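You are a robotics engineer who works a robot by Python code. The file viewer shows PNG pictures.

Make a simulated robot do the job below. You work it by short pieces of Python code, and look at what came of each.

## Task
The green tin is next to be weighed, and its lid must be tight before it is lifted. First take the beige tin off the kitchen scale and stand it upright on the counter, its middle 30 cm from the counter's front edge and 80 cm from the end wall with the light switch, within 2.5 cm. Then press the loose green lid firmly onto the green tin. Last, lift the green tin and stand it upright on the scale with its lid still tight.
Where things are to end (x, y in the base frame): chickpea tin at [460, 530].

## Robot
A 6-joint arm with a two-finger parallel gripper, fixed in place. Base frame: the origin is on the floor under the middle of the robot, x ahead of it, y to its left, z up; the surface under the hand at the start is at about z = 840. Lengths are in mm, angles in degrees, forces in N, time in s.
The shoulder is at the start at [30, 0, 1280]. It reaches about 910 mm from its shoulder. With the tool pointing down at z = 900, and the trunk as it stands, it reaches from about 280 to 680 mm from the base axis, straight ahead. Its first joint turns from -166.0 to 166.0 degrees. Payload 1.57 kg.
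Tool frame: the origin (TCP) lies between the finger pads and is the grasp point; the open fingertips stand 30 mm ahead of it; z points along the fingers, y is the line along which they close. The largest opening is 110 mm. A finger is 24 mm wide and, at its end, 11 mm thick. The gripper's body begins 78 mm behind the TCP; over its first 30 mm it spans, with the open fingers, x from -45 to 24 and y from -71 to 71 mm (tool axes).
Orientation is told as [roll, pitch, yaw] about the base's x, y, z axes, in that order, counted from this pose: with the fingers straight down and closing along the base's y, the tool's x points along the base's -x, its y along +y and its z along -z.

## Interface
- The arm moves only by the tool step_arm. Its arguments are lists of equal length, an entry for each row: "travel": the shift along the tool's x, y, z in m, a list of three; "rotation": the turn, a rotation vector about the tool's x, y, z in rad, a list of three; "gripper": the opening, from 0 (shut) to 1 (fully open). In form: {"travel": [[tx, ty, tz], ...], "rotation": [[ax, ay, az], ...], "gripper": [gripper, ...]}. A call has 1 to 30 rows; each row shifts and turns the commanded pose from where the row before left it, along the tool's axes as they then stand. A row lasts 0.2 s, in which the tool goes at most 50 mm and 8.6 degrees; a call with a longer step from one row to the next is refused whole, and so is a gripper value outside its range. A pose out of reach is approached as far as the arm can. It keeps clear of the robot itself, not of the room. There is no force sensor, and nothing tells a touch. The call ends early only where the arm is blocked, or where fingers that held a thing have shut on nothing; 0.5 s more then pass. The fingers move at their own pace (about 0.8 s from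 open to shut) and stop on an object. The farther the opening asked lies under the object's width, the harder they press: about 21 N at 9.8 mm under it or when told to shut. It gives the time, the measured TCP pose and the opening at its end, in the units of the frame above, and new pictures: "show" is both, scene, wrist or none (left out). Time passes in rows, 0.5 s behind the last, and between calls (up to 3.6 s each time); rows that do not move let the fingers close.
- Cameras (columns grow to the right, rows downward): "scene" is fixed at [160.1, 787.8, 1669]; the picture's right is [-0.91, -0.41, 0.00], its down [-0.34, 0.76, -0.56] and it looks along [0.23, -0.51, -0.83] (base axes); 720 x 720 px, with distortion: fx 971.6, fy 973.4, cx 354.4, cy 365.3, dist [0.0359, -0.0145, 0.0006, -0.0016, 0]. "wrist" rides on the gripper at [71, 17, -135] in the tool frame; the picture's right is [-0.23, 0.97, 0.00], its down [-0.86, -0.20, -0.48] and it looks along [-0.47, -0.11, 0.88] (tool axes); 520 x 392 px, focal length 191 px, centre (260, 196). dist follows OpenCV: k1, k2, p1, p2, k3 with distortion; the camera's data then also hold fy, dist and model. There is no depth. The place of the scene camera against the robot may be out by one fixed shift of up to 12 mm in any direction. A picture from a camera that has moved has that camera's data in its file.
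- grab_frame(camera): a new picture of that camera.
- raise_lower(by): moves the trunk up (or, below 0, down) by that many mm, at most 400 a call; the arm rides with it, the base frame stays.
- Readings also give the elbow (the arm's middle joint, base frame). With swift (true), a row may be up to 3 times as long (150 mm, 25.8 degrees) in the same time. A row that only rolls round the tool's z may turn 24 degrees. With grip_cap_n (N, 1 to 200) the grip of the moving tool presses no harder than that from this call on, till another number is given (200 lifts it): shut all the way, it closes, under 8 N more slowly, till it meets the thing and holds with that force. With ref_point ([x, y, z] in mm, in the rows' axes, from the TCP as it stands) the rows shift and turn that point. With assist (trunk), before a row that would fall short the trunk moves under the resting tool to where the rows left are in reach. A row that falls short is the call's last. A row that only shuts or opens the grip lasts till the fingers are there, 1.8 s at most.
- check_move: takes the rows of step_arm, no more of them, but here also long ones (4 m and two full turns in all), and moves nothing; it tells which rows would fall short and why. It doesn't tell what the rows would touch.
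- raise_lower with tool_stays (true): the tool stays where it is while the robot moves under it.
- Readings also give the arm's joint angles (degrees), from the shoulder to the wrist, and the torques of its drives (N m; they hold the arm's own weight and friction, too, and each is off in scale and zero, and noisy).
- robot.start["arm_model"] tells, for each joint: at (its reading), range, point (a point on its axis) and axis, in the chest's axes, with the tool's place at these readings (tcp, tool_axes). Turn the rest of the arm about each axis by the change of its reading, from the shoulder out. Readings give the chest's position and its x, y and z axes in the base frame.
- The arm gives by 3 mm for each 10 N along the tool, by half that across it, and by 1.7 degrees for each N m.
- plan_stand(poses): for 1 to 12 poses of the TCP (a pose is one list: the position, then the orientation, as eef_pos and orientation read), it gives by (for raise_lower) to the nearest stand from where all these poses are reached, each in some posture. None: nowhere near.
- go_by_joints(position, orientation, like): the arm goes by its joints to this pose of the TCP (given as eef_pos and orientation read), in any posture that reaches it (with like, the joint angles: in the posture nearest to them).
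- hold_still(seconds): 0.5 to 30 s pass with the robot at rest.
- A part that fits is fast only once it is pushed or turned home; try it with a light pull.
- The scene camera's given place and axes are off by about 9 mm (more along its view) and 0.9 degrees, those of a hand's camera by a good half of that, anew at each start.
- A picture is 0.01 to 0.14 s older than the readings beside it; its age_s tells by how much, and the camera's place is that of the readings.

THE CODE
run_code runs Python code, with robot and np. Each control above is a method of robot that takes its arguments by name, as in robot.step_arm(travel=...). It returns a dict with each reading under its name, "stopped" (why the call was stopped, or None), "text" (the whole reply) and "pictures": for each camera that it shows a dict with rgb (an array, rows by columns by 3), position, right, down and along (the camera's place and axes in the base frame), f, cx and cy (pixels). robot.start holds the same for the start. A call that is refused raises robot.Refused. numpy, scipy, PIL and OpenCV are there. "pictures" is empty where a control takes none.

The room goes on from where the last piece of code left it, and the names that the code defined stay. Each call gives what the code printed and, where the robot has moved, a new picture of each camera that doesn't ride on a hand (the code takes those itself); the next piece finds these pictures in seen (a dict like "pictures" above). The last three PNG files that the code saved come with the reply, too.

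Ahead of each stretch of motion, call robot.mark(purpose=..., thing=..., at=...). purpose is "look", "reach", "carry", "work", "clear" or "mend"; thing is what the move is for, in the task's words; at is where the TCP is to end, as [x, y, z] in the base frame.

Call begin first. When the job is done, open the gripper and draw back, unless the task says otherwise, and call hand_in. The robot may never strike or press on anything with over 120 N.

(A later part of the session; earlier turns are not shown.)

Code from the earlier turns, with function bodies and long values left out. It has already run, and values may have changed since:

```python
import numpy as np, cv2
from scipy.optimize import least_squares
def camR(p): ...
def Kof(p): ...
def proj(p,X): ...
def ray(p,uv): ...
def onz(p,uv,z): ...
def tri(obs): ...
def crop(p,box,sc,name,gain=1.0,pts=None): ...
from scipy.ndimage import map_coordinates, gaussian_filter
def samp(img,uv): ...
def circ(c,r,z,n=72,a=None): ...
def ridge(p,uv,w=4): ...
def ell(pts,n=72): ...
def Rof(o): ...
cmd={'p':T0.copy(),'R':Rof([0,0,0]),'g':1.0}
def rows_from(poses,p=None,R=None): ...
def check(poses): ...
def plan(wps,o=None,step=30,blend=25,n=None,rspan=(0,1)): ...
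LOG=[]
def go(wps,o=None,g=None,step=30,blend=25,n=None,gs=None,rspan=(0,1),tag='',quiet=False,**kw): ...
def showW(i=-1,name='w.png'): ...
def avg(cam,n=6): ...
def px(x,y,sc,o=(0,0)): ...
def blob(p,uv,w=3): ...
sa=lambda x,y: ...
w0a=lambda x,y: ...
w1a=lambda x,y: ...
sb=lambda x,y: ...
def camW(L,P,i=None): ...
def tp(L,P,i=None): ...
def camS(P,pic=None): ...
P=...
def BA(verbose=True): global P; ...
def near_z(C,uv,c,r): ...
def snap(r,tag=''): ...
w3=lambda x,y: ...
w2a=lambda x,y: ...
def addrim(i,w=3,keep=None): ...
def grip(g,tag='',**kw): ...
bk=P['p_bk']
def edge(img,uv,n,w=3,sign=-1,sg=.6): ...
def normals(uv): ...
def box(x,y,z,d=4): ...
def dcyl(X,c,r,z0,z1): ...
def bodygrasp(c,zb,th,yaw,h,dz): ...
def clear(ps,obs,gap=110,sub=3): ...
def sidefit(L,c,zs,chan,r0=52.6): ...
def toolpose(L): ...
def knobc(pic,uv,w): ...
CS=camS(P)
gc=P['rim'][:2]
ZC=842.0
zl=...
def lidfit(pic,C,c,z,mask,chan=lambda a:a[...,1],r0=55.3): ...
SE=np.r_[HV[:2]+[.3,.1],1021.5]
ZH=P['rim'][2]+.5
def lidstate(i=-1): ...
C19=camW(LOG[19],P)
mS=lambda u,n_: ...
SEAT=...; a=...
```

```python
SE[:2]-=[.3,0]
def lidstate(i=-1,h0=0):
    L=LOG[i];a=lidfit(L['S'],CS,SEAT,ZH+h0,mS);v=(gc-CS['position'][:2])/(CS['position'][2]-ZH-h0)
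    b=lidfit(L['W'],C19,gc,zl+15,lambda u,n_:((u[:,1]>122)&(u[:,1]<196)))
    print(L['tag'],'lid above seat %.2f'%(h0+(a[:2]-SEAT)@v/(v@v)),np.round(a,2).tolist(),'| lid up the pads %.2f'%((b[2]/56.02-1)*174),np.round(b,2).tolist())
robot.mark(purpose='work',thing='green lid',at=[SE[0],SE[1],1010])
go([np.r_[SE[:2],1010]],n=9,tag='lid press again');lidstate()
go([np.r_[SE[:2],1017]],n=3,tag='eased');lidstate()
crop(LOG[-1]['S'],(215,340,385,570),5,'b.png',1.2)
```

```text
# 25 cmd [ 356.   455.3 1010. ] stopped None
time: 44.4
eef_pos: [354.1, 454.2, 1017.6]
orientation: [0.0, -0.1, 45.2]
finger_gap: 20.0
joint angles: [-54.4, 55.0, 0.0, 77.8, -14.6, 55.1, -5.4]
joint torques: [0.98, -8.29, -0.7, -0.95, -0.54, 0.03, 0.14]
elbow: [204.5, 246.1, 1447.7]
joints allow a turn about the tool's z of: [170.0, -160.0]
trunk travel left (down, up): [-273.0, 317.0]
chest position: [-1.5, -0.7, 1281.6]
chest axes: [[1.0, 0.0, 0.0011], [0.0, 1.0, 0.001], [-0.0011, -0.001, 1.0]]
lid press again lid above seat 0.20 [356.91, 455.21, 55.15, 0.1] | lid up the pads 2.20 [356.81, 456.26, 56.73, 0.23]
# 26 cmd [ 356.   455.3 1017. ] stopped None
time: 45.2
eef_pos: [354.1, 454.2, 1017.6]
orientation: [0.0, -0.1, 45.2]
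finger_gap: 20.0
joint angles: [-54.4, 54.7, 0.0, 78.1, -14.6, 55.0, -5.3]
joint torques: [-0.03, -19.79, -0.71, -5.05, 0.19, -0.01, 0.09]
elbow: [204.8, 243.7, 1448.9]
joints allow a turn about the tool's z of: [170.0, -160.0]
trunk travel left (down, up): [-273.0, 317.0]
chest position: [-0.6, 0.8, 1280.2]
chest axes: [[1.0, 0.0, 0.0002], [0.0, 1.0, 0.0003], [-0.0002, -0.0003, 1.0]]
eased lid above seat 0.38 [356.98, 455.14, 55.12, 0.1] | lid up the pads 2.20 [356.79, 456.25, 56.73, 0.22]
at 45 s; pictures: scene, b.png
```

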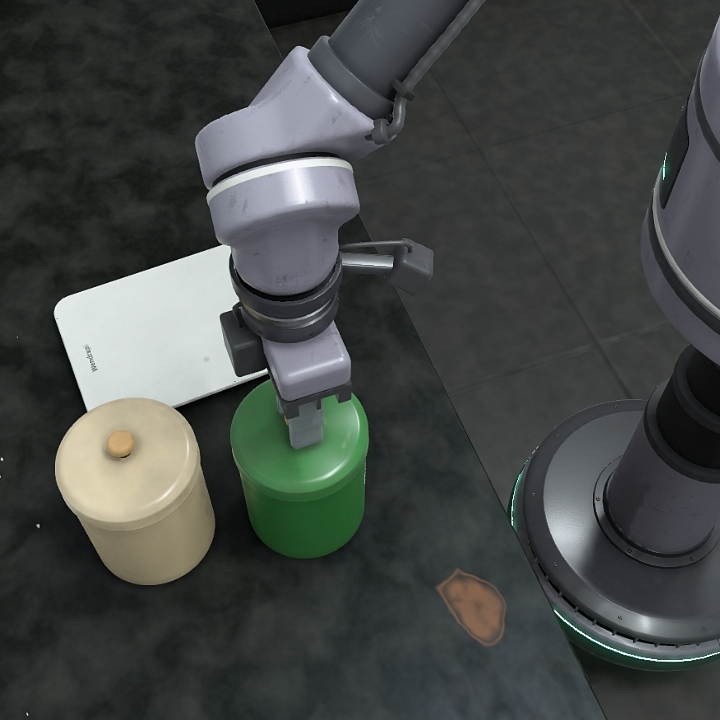

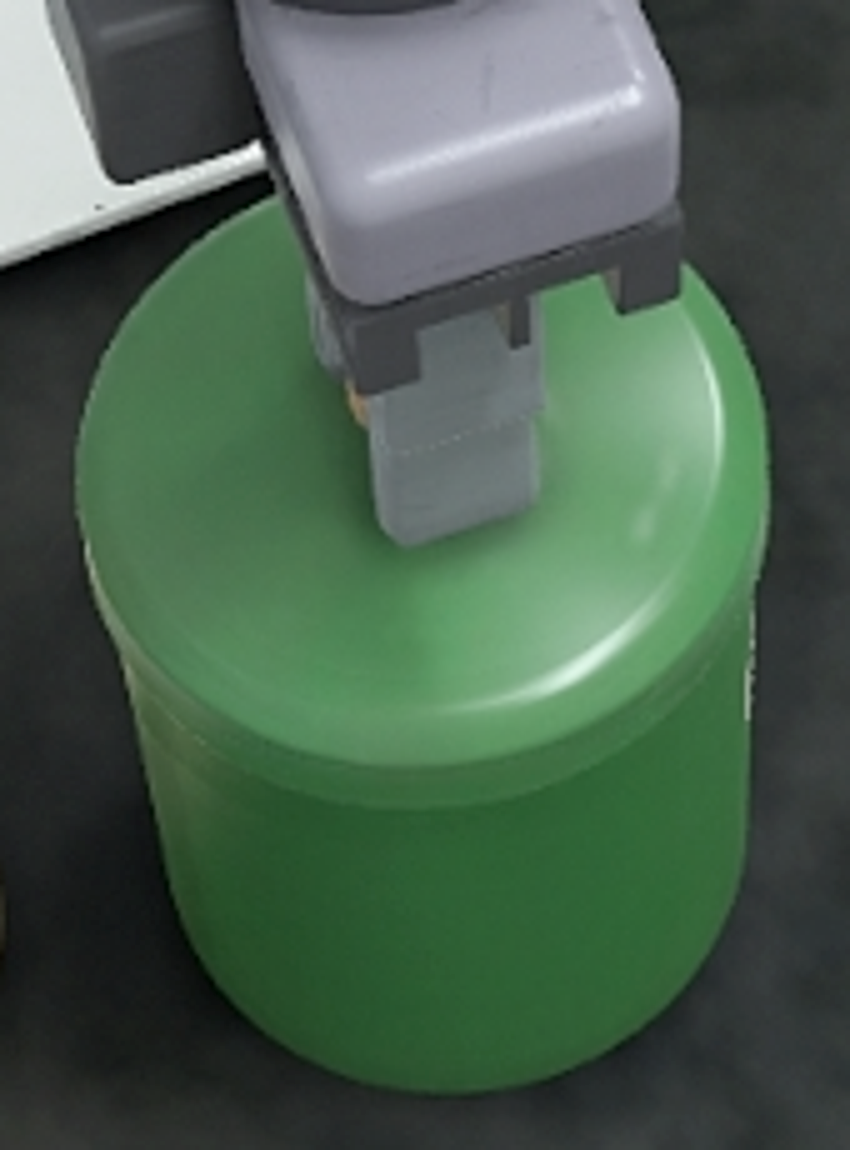

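```python
robot.mark(purpose='work',thing='green lid',at=[SE[0],SE[1],1025])
r=robot.step_arm(travel=[[0,0,0]]*2,rotation=[[0,0,0]]*2,gripper=[0,0],grip_cap_n=2);print(r['finger_gap'])
go([np.r_[SE[:2],1025]],n=5,tag='light pull');lidstate(-1,0);lidstate(-1,5.5)
crop(LOG[-1]['S'],(215,340,385,570),5,'b.png',1.2)
```

```text
20.6
# 27 cmd [ 356.   455.3 1025. ] stopped None
time: 47.3
eef_pos: [355.0, 453.9, 1023.9]
orientation: [0.0, -0.1, 45.2]
finger_gap: 20.8
joint angles: [-54.4, 53.9, 0.0, 78.4, -14.8, 55.6, -5.5]
joint torques: [0.11, -20.63, -0.91, -6.15, -0.04, 0.2, 0.05]
elbow: [202.0, 243.4, 1453.5]
joints allow a turn about the tool's z of: [170.0, -160.0]
trunk travel left (down, up): [-273.0, 317.0]
chest position: [-0.2, 1.2, 1280.4]
chest axes: [[1.0, 0.0, -0.0001], [0.0, 1.0, -0.0001], [0.0001, 0.0001, 1.0]]
light pull lid above seat 6.34 [358.64, 452.19, 55.67, 0.12] | lid up the pads 2.23 [356.85, 456.28, 56.74, 0.22]
light pull lid above seat 6.47 [357.05, 454.79, 55.2, 0.1] | lid up the pads 2.23 [356.85, 456.28, 56.74, 0.22]
at 47 s; pictures: scene, b.png
```

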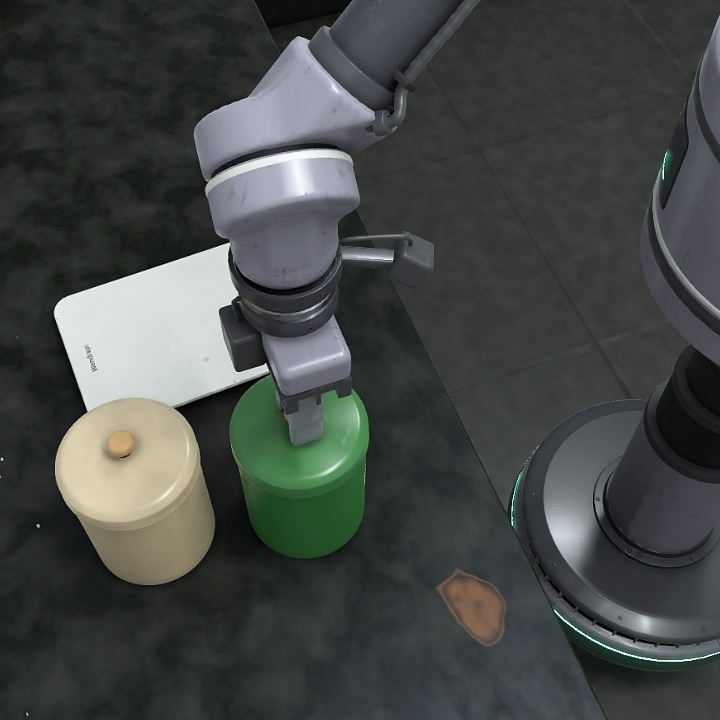

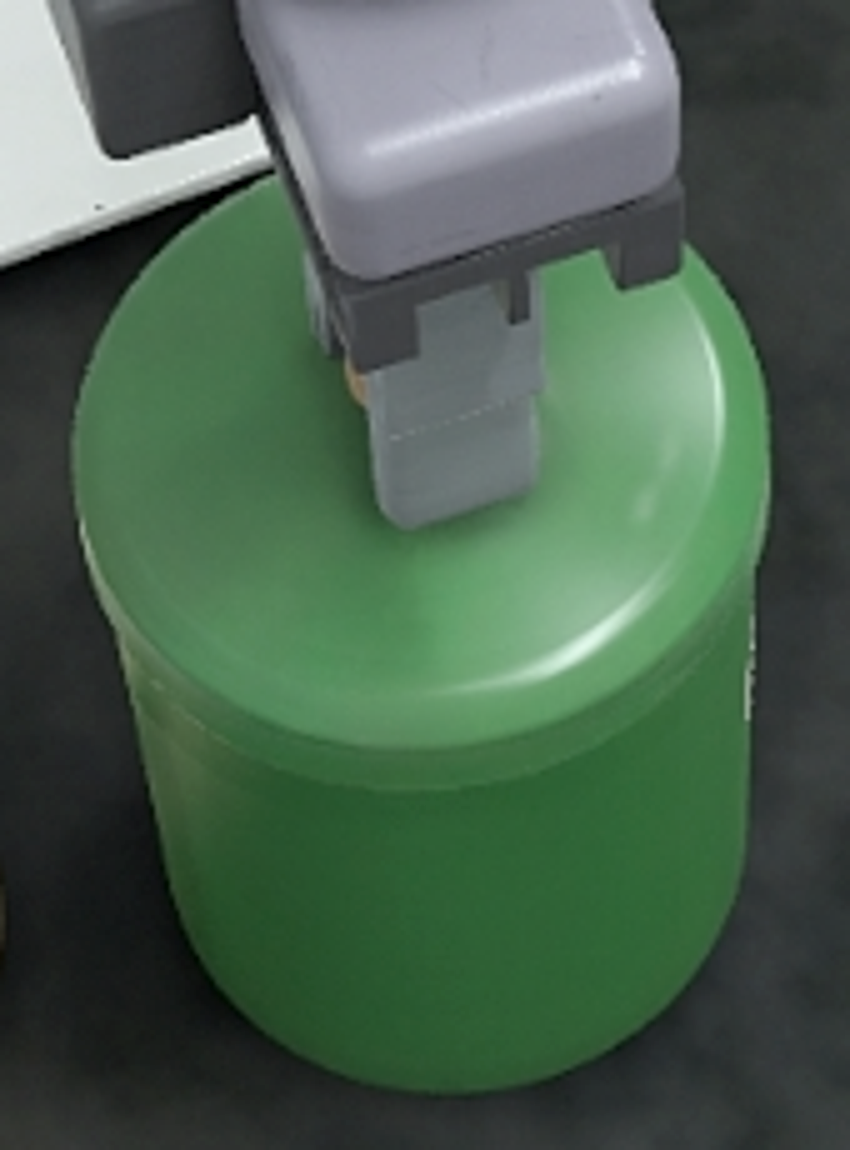

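```python
robot.mark(purpose='mend',thing='green lid',at=[SE[0],SE[1],1043.5])
go([np.r_[SE[:2],1043.5]],n=4,tag='lid clear',grip_cap_n=200,quiet=True);lidstate(-1,24.5)
a=lidfit(LOG[-1]['S'],CS,gc,ZH+24.5,mS);e=a[:2]-SEAT;print('offset',e,LOG[-1]['gap'])
if np.linalg.norm(e)<1.0:
    robot.mark(purpose='work',thing='green lid',at=[SE[0],SE[1],1009.5])
    go([np.r_[SE[:2],1009.5]],n=9,tag='lid press 3');lidstate()
    go([np.r_[SE[:2],1017.3]],n=3,tag='eased',quiet=True);lidstate()
    grip(.26,'let go');lidstate()
    go([np.r_[SE[:2],1021]],n=2,tag='tips clear',quiet=True);lidstate()
    grip(0,'weak close',grip_cap_n=1.5);lidstate()
crop(LOG[-1]['S'],(215,340,385,570),5,'b.png',1.2);crop(LOG[-1]['W'],(220,140,310,220),10,'a.png',1.3)
```

```text
lid clear lid above seat 24.79 [356.99, 455.2, 55.01, 0.08] | lid up the pads 2.28 [356.86, 456.28, 56.75, 0.22]
offset [ 0.1 -0.1] 20.0
# 29 cmd [ 356.   455.3 1009.5] stopped None
time: 50.4
eef_pos: [354.5, 453.6, 1018.4]
orientation: [0.0, -0.2, 45.3]
finger_gap: 20.0
joint angles: [-54.4, 55.0, 0.0, 77.8, -14.6, 55.0, -5.4]
joint torques: [-0.56, -7.88, -0.6, -1.07, -0.09, -0.25, 0.09]
elbow: [208.2, 244.5, 1448.3]
joints allow a turn about the tool's z of: [170.0, -160.0]
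trunk travel left (down, up): [-273.0, 317.0]
chest position: [-1.1, -1.7, 1279.8]
chest axes: [[1.0, 0.0, 0.001], [0.0, 1.0, 0.0013], [-0.001, -0.0013, 1.0]]
lid press 3 lid above seat 0.77 [357.07, 454.93, 55.11, 0.11] | lid up the pads 2.15 [356.76, 456.19, 56.71, 0.24]
eased lid above seat 0.73 [357.06, 454.96, 55.13, 0.11] | lid up the pads 2.18 [356.76, 456.19, 56.72, 0.23]
# 31 gap 27.9 [355.2, 453.1, 1017.9] [0.31, -17.32, -0.53, -4.31, 0.01, -0.03, 0.08] None
let go lid above seat 0.73 [357.06, 454.96, 55.13, 0.11] | lid up the pads 2.26 [357.3, 456.99, 56.75, 0.23]
tips clear lid above seat 0.75 [357.07, 454.94, 55.12, 0.11] | lid up the pads 1.10 [356.01, 456.49, 56.37, 0.26]
# 33 gap 21.1 [355.0, 452.1, 1019.4] [-0.04, -21.38, -0.75, -6.06, -0.02, 0.11, 0.02] None
weak close lid above seat 1.28 [357.23, 454.69, 55.04, 0.11] | lid up the pads 0.39 [356.19, 455.88, 56.15, 0.23]
at 55 s; pictures: scene, b.png, a.png
```

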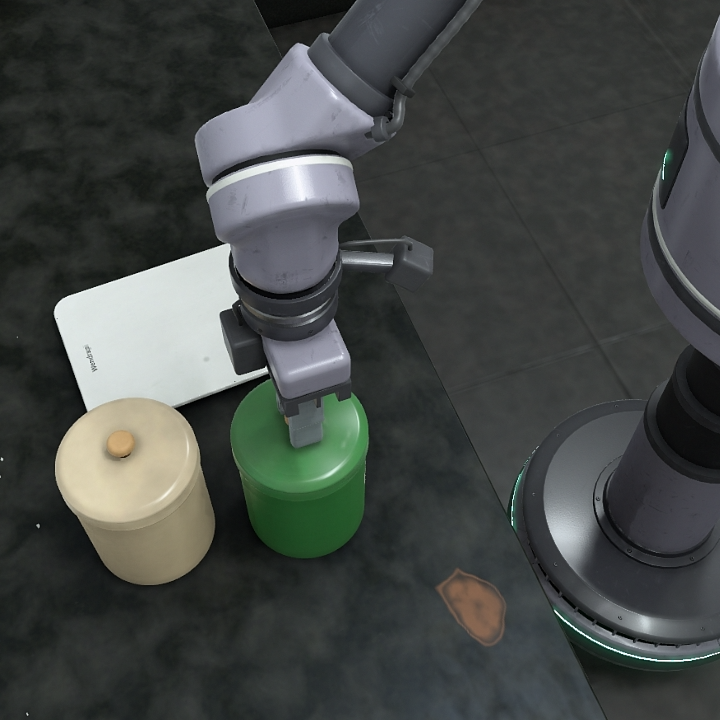

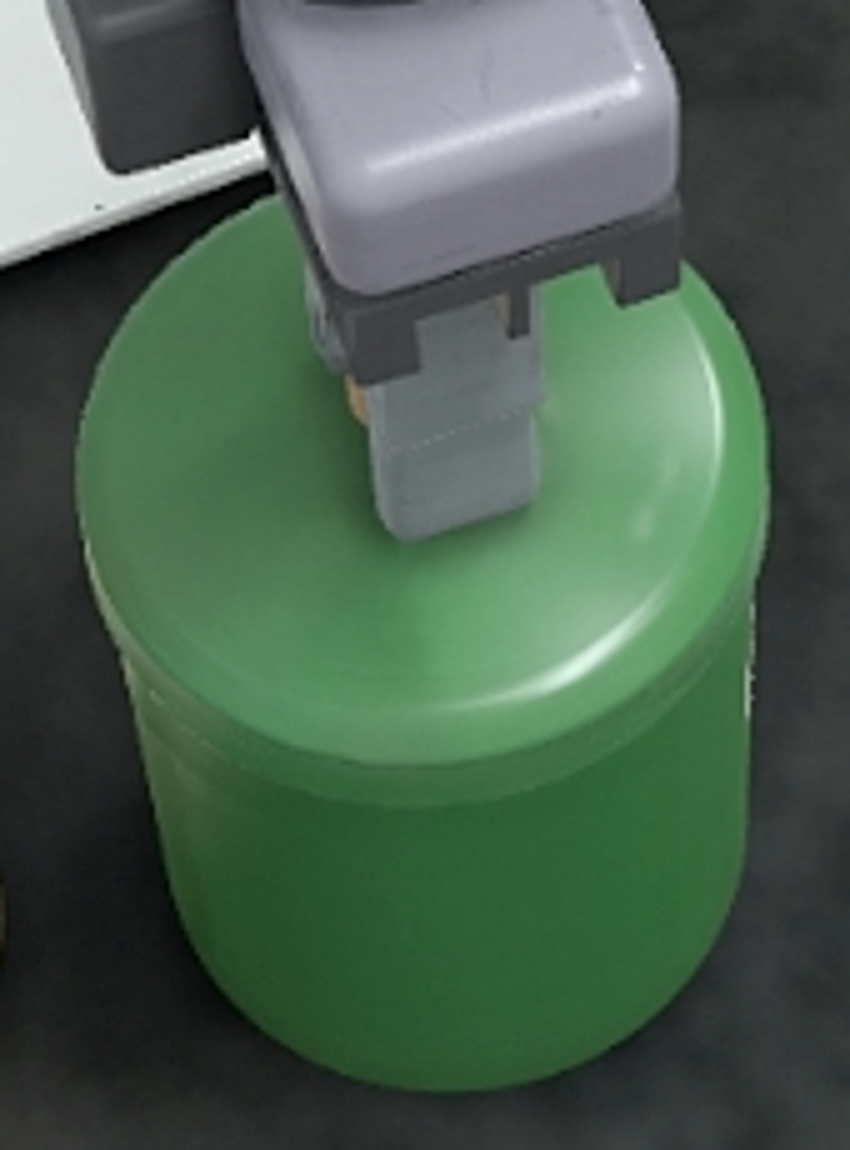

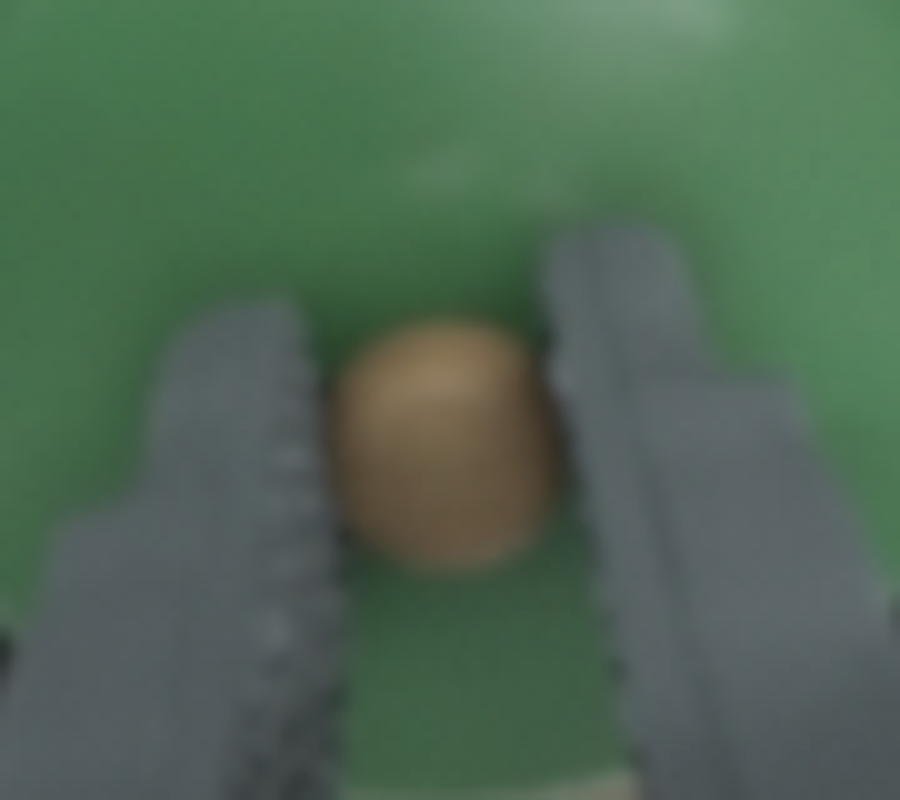

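```python
def basefit(pic):
    uv_=proj(CS,circ(gc,52.6,ZC+1,240));n_=normals(uv_);k=n_[:,1]>.3
    a=pic['rgb'].astype(float);q,d,cc=edge(a[...,1],uv_[k],n_[k],3,sg=.8);X=onz(CS,q,ZC+1)
    return least_squares(lambda v:np.hypot(X[:,0]-v[0],X[:,1]-v[1])-52.6,gc,loss='soft_l1',f_scale=.2).x
b21=basefit(LOG[21]['S']);vv=(gc-CS['position'][:2])/(CS['position'][2]-ZH)
def rel(i):
    L=LOG[i];b=basefit(L['S'])-b21;a=lidfit(L['S'],CS,SEAT,ZH,mS)[:2]-SEAT
    print(i,L['tag'],'base',np.round(b,2).tolist(),'lid',np.round(a,2).tolist(),'lid over its seat %.2f'%((a-b)@vv/(vv@vv)))
for i in(20,21,22,25,26,29,30,31,32,33):rel(i)
robot.mark(purpose='work',thing='green lid',at=[SE[0],SE[1],1024.5])
go([np.r_[SE[:2],1024.5]],n=4,tag='light pull 2');lidstate();rel(len(LOG)-1)
crop(LOG[-1]['S'],(215,340,385,570),5,'b.png',1.2);crop(LOG[-1]['W'],(220,140,310,220),10,'a.png',1.3)
```

```text
20 lid on base [0.01, -0.04] lid [0.24, -0.3] lid over its seat 0.59
21 lid press base [0.0, 0.0] lid [0.01, -0.02] lid over its seat 0.03
22 lid pull base [0.0, -0.02] lid [0.63, -1.12] lid over its seat 2.23
25 lid press again base [0.05, -0.04] lid [0.07, -0.09] lid over its seat 0.10
26 eased base [0.06, -0.05] lid [0.14, -0.17] lid over its seat 0.24
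29 lid press 3 base [0.14, -0.16] lid [0.24, -0.37] lid over its seat 0.41
30 eased base [0.13, -0.16] lid [0.22, -0.35] lid over its seat 0.36
31 let go base [0.14, -0.16] lid [0.22, -0.34] lid over its seat 0.35
32 tips clear base [0.14, -0.17] lid [0.23, -0.36] lid over its seat 0.37
33 weak close base [0.2, -0.21] lid [0.39, -0.61] lid over its seat 0.79
# 34 cmd [ 356.   455.3 1024.5] stopped None
time: 55.6
eef_pos: [354.8, 454.6, 1022.2]
orientation: [0.0, -0.1, 45.3]
finger_gap: 21.1
joint angles: [-54.4, 54.2, 0.0, 78.2, -14.8, 55.6, -5.5]
joint torques: [-0.48, -21.56, -0.78, -6.81, 0.0, 0.17, 0.11]
elbow: [204.2, 243.1, 1451.6]
joints allow a turn about the tool's z of: [170.0, -160.0]
trunk travel left (down, up): [-273.0, 317.0]
chest position: [0.2, -0.3, 1280.6]
chest axes: [[1.0, 0.0, -0.0001], [0.0, 1.0, -0.0001], [0.0001, 0.0001, 1.0]]
light pull 2 lid above seat 3.69 [358.11, 453.63, 55.42, 0.11] | lid up the pads 0.67 [356.3, 455.87, 56.24, 0.22]
34 light pull 2 base [0.2, -0.2] lid [1.27, -1.67] lid over its seat 3.20
at 56 s; pictures: scene, b.png, a.png
```

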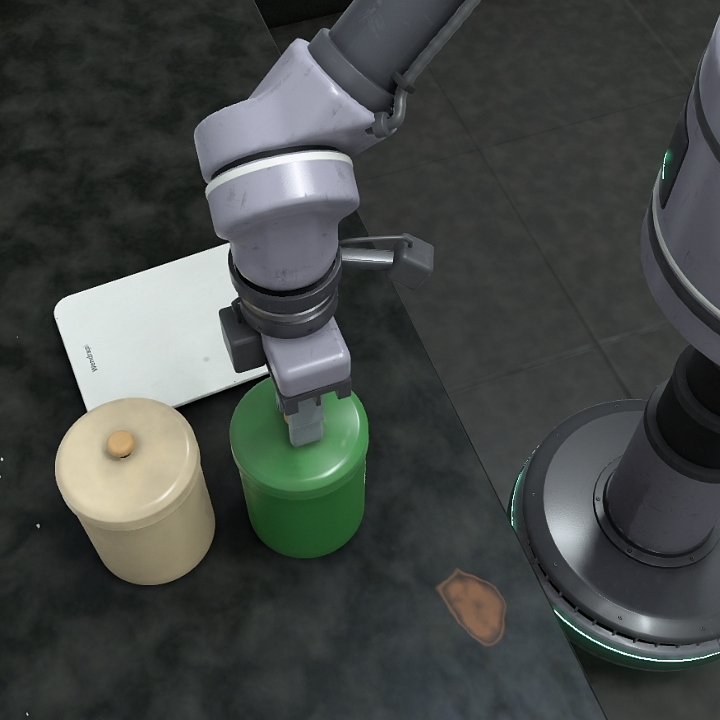

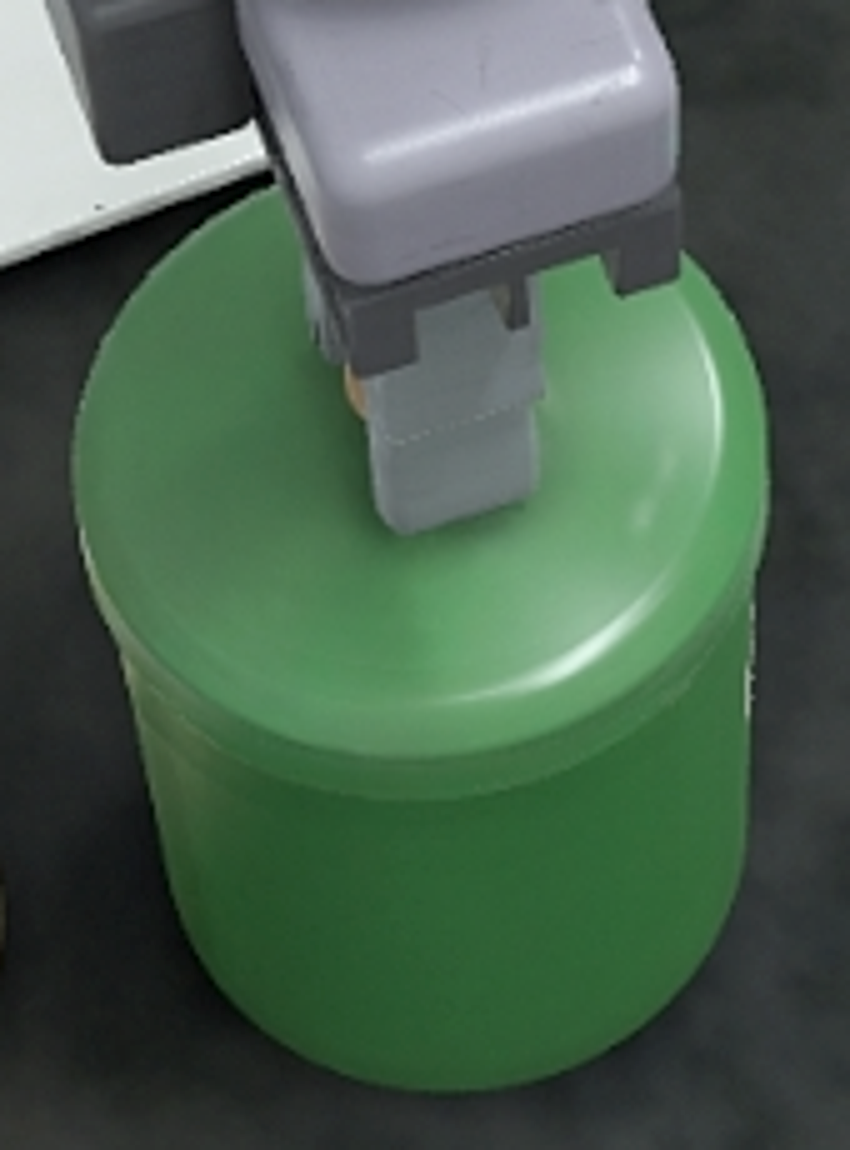

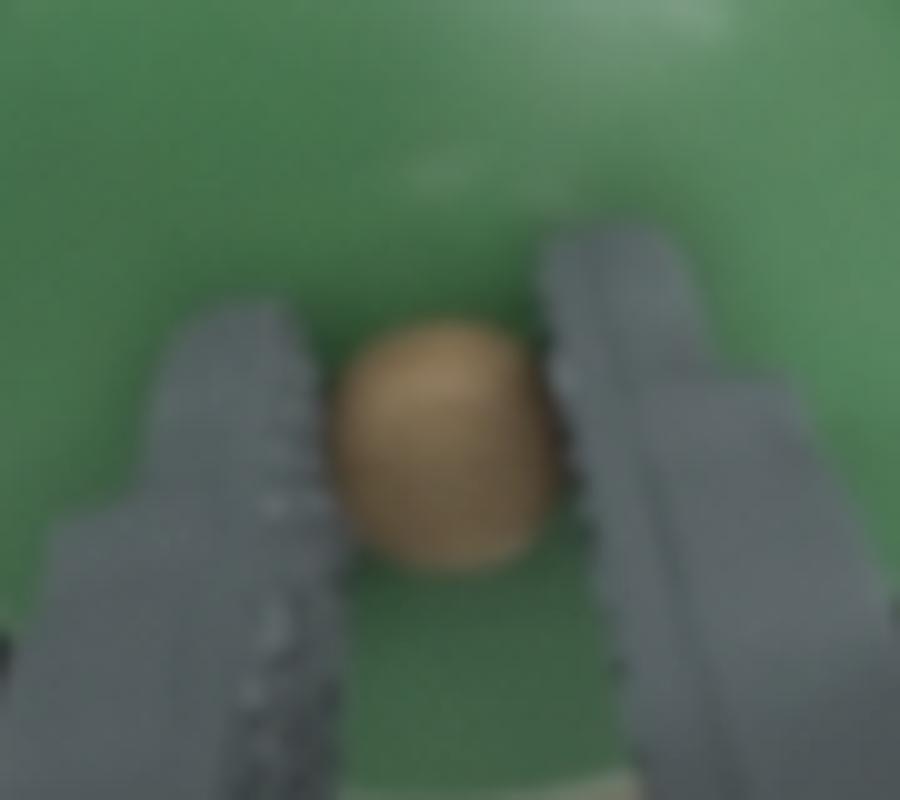

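```python
def arcs(pic,c,r,z,mask,chan,sign=-1,w=2.5,sg=.7):
    uv_=proj(CS,circ(c,r,z,720));n_=normals(uv_);k=mask(uv_,n_)
    img=gaussian_filter(chan(pic['rgb'].astype(float)),sg);s_=np.arange(-w,w+.01,.1);Pp=uv_[k][:,None]+s_[None,:,None]*n_[k][:,None]
    g=np.clip(np.gradient(samp(img,Pp),axis=1)*sign,0,None)**3;d=(g*s_).sum(1)/(g.sum(1)+1e-12)
    X=circ(c,r,z,720)[k];J=np.stack([((proj(CS,X+e)-uv_[k])*n_[k]).sum(1) for e in np.eye(3)],1)
    return d,J
def shift(i,j,*a,**k):
    d0,J=arcs(LOG[j]['S'],*a,**k);d1,_=arcs(LOG[i]['S'],*a,**k)
    return least_squares(lambda v:J[:,:2]@v-(d1-d0),[0,0],loss='soft_l1',f_scale=.1).x
np.set_printoptions(precision=2)
R_=lambda a:a[...,0];B_=lambda a:a[...,2];G_=lambda a:a[...,1]
print('beige: far lid edge | near lid edge | body')
for i in(0,2,3,5,6,7,8,9,10,11):
    far=shift(i,1,bk,55.2,996.8,lambda u,n_:(n_[:,1]<0)&(((u[:,0]<96))|((u[:,0]>163)&(u[:,1]<238))),R_)
    near=shift(i,1,bk,54.5,996.5,lambda u,n_:(n_[:,1]>.6),R_)
    base=shift(i,1,bk,52.5,862,lambda u,n_:(n_[:,1]>.2),B_,sign=1)
    print(i,LOG[i]['tag'].ljust(20),far,near,base)
print('green')
for i in(20,22,25,26,29,30,31,32,33):
    far=shift(i,21,SEAT,55.15,ZH,mS,G_)
    near=shift(i,21,SEAT,54.5,ZH,lambda u,n_:(n_[:,1]>.5),G_)
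    base=shift(i,21,gc,52.6,ZC+1,lambda u,n_:(n_[:,1]>.3),G_)
    print(i,LOG[i]['tag'].ljust(20),far,near,base)
np.set_printoptions(precision=1)
```

```text
beige: far lid edge | near lid edge | body
0 start                [-0.02 -0.01] [-0.02  0.06] [-0.32  0.03]
2 at beige knob        [ 0.02 -0.01] [0.02 0.03] [0.03 0.04]
3 closed beige         [ 0.19 -0.13] [ 0.19 -0.07] [ 0.15 -0.2 ]
5 beige lid back       [ 0.33 -0.6 ] [ 0.2  -0.34] [ 0.05 -0.16]
6 beige lid press      [-0.05  0.01] [-0.02  0.04] [-0.04 -0.02]
7 beige lid press 2    [-0.05  0.02] [0.01 0.04] [-0.05 -0.04]
8 ease                 [-0.07 -0.06] [-0.05 -0.01] [-0.09 -0.01]
9 let go               [-0.42  0.32] [-0.5   0.41] [-0.49  0.17]
10 pregrasp beige       [-0.48  0.32] [-0.49  0.32] [-0.41  0.19]
11 around beige         [-0.48  0.37] [-0.49  0.32] [-0.39  0.19]
green
20 lid on               [ 0.29 -0.4 ] [ 0.09 -0.04] [ 0.01 -0.03]
22 lid pull             [ 0.77 -1.41] [ 0.54 -0.69] [ 0.   -0.01]
25 lid press again      [ 0.05 -0.07] [ 0.04 -0.01] [ 0.05 -0.03]
26 eased                [ 0.08 -0.07] [ 0.05 -0.01] [ 0.06 -0.04]
29 lid press 3          [ 0.15 -0.22] [ 0.11 -0.11] [ 0.13 -0.14]
30 eased                [ 0.15 -0.23] [ 0.13 -0.11] [ 0.13 -0.15]
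31 let go               [ 0.14 -0.22] [ 0.13 -0.12] [ 0.14 -0.15]
32 tips clear           [ 0.14 -0.21] [ 0.13 -0.12] [ 0.13 -0.16]
33 weak close           [ 0.21 -0.28] [ 0.31 -0.27] [ 0.19 -0.2 ]
at 56 s; pictures: none, as the robot has not moved
```

```python
def rel2(i=-1):
    i=i%len(LOG)
    far=shift(i,21,SEAT,55.15,ZH,mS,G_);near=shift(i,21,SEAT,54.5,ZH,lambda u,n_:(n_[:,1]>.5),G_);base=shift(i,21,gc,52.6,ZC+1,lambda u,n_:(n_[:,1]>.3),G_)
    print(i,LOG[i]['tag'],'far/near/base',np.round(far,2).tolist(),np.round(near,2).tolist(),np.round(base,2).tolist())
robot.mark(purpose='mend',thing='green lid',at=[SE[0],SE[1],1080])
go([np.r_[SE[:2],1080]],n=6,tag='lid well clear',grip_cap_n=200,quiet=True);L=LOG[-1]
b=lidfit(L['W'],C19,gc,zl+15,lambda u,n_:((u[:,1]>122)&(u[:,1]<196)));print(b,L['gap'],toolpose(L)[0])
if np.linalg.norm(b[:2]-[356.25,456.05])<.7 and L['gap']<20.7:
    robot.mark(purpose='work',thing='green lid',at=[SE[0],SE[1],998])
    ps=plan([np.r_[SE[:2],998]],n=14);tr,ro=rows_from(ps)
    r=robot.step_arm(travel=tr+[[0,0,0]]*3,rotation=ro+[[0,0,0]]*3,gripper=[0]*(len(tr)+3));cmd['p']=ps[-1][0];snap(r,'lid press 4');print(r['stopped'],r['text']);lidstate();rel2()
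crop(LOG[-1]['S'],(215,340,385,570),5,'b.png',1.2)
```

```text
[356.2 455.8  56.3   0.2] 20.4 [ 355.6  455.  1079.5]
None time: 60.7
eef_pos: [354.3, 453.8, 1016.4]
orientation: [0.0, -0.3, 45.1]
finger_gap: 20.9
joint angles: [-54.4, 55.3, 0.0, 77.3, -14.7, 55.2, -5.4]
joint torques: [0.19, 5.43, -0.55, 4.77, 0.11, -0.44, 0.02]
elbow: [205.3, 246.7, 1449.5]
joints allow a turn about the tool's z of: [170.0, -160.0]
trunk travel left (down, up): [-273.0, 317.0]
chest position: [-1.6, -3.7, 1279.6]
chest axes: [[1.0, 0.0, 0.0021], [0.0, 1.0, 0.0028], [-0.0021, -0.0028, 1.0]]
lid press 4 lid above seat 1.05 [357.21, 454.84, 55.08, 0.08] | lid up the pads 2.24 [356.72, 456.11, 56.74, 0.23]
36 lid press 4 far/near/base [0.24, -0.24] [0.17, -0.13] [0.19, -0.18]
at 61 s; pictures: scene, b.png
```

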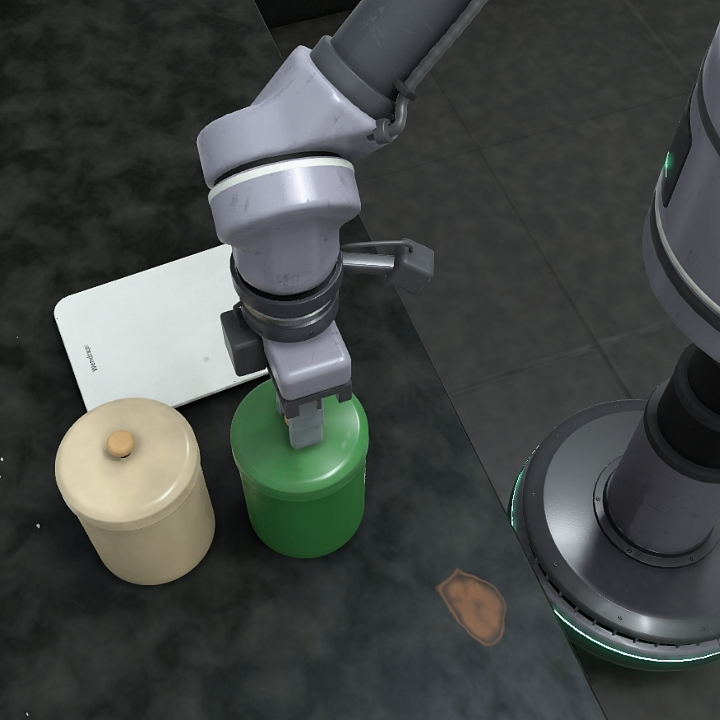

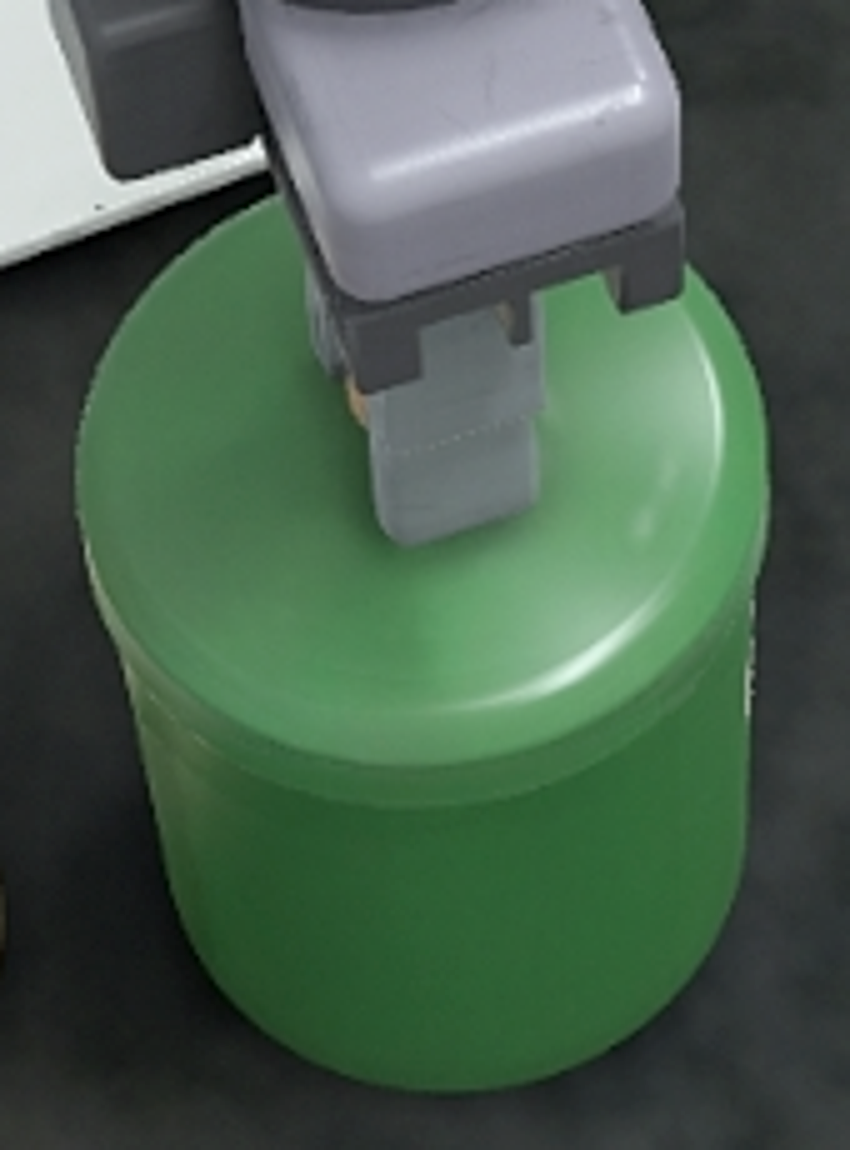

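```python
robot.mark(purpose='work',thing='green lid',at=[SE[0],SE[1],1023.5])
go([np.r_[SE[:2],1016.5]],n=4,tag='eased',quiet=True);rel2()
grip(.26,'let go');rel2()
go([np.r_[SE[:2]+[-.3,.3],1021]],n=2,tag='tips clear',quiet=True);rel2()
grip(0,'weak close',grip_cap_n=1);lidstate();rel2()
go([np.r_[SE[:2]+[-.3,.3],1023.5]],n=4,tag='light pull 3');lidstate();rel2()
crop(LOG[-1]['S'],(215,340,385,570),5,'b.png',1.2);crop(LOG[-1]['W'],(220,140,310,220),10,'a.png',1.3)
```

```text
37 eased far/near/base [0.25, -0.28] [0.23, -0.18] [0.22, -0.19]
# 38 gap 28.1 [356.7, 452.7, 1017.8] [-1.27, -18.6, -0.81, -5.9, 0.22, -0.08, 0.14] None
38 let go far/near/base [0.01, -0.02] [-0.04, 0.04] [0.01, 0.01]
39 tips clear far/near/base [0.01, -0.02] [-0.0, 0.04] [0.01, 0.02]
# 40 gap 20.8 [354.8, 454.5, 1020.5] [0.84, -21.39, -0.42, -6.09, 0.04, 0.14, 0.15] None
weak close lid above seat 0.18 [356.9, 455.22, 55.14, 0.11] | lid up the pads -0.41 [356.0, 455.68, 55.89, 0.21]
40 weak close far/near/base [0.03, -0.04] [-0.01, 0.02] [0.02, 0.01]
# 41 cmd [ 355.7  455.6 1023.5] stopped None
time: 65.4
eef_pos: [356.0, 454.0, 1021.5]
orientation: [0.1, -0.2, 45.2]
finger_gap: 21.2
joint angles: [-54.4, 54.1, 0.0, 78.4, -14.6, 55.3, -5.5]
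joint torques: [-0.1, -21.19, -0.84, -6.18, 0.01, 0.11, 0.08]
elbow: [202.2, 242.5, 1450.2]
joints allow a turn about the tool's z of: [170.0, -160.0]
trunk travel left (down, up): [-273.0, 317.0]
chest position: [-1.0, -0.2, 1280.1]
chest axes: [[1.0, 0.0, 0.0], [0.0, 1.0, 0.0], [0.0, 0.0, 1.0]]
light pull 3 lid above seat 2.18 [357.44, 454.22, 55.28, 0.1] | lid up the pads -0.29 [356.03, 455.65, 55.93, 0.21]
41 light pull 3 far/near/base [0.74, -1.37] [0.57, -0.78] [0.03, -0.04]
at 65 s; pictures: scene, b.png, a.png
```

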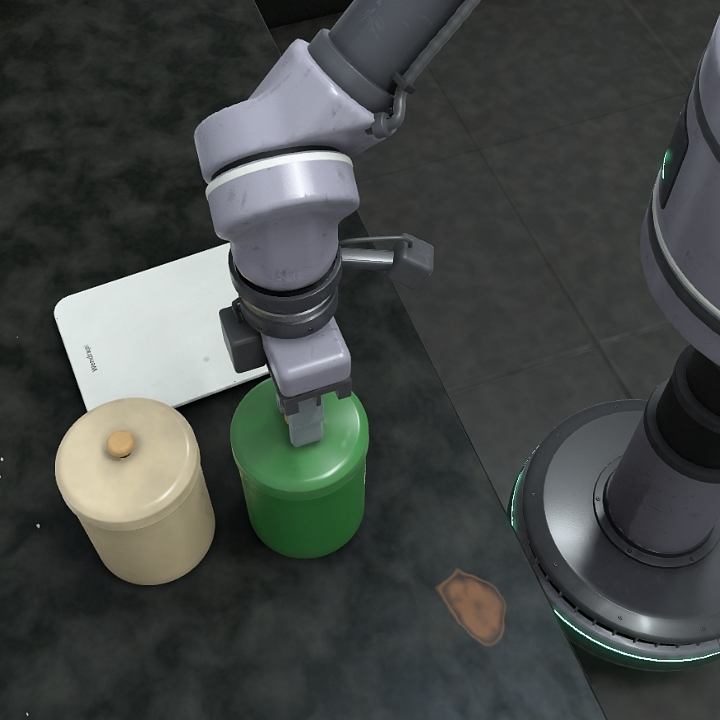

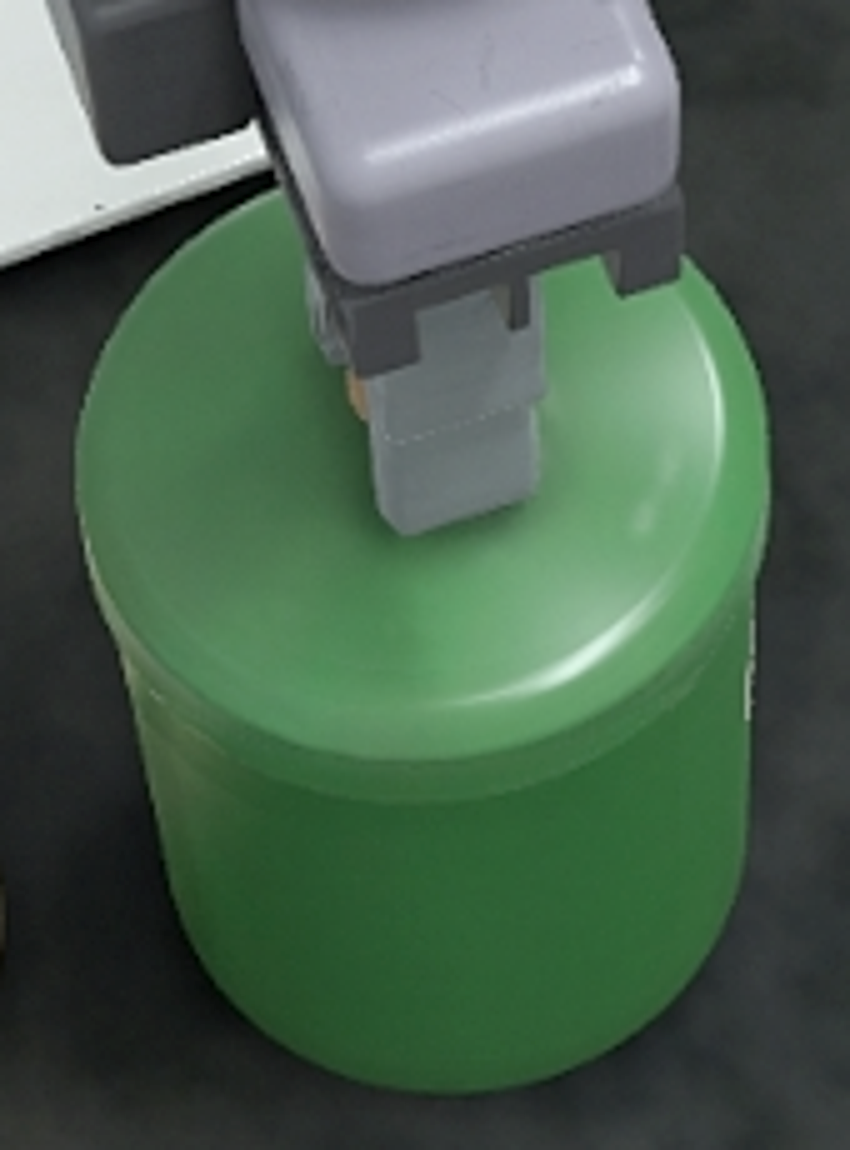

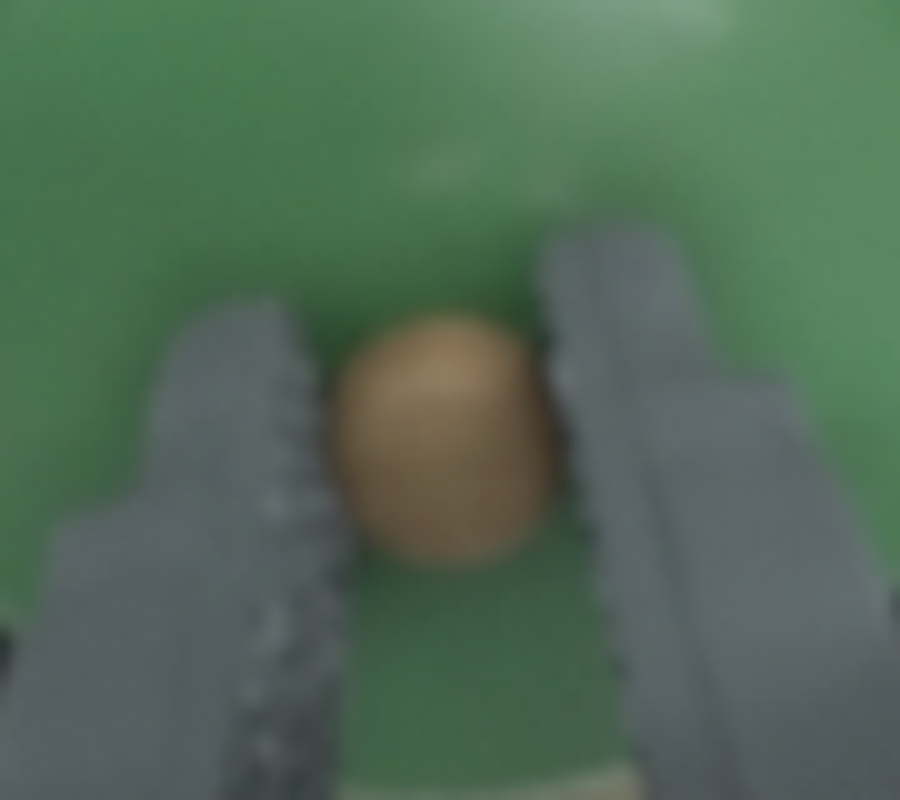

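```python
robot.mark(purpose='mend',thing='green lid',at=cmd['p'].tolist())
grip(.26,'let go raised',grip_cap_n=200);lidstate();rel2()
crop(LOG[-1]['S'],(215,340,385,570),5,'b.png',1.2)
```

```text
# 42 gap 29.3 [356.0, 454.2, 1021.5] [0.16, -21.33, -1.03, -5.94, -0.03, 0.15, 0.05] None
let go raised lid above seat 1.82 [357.36, 454.41, 55.22, 0.1] | lid up the pads -1.15 [355.75, 455.49, 55.65, 0.48]
42 let go raised far/near/base [0.6, -1.05] [0.41, -0.47] [0.04, -0.04]
at 66 s; pictures: scene, b.png
```

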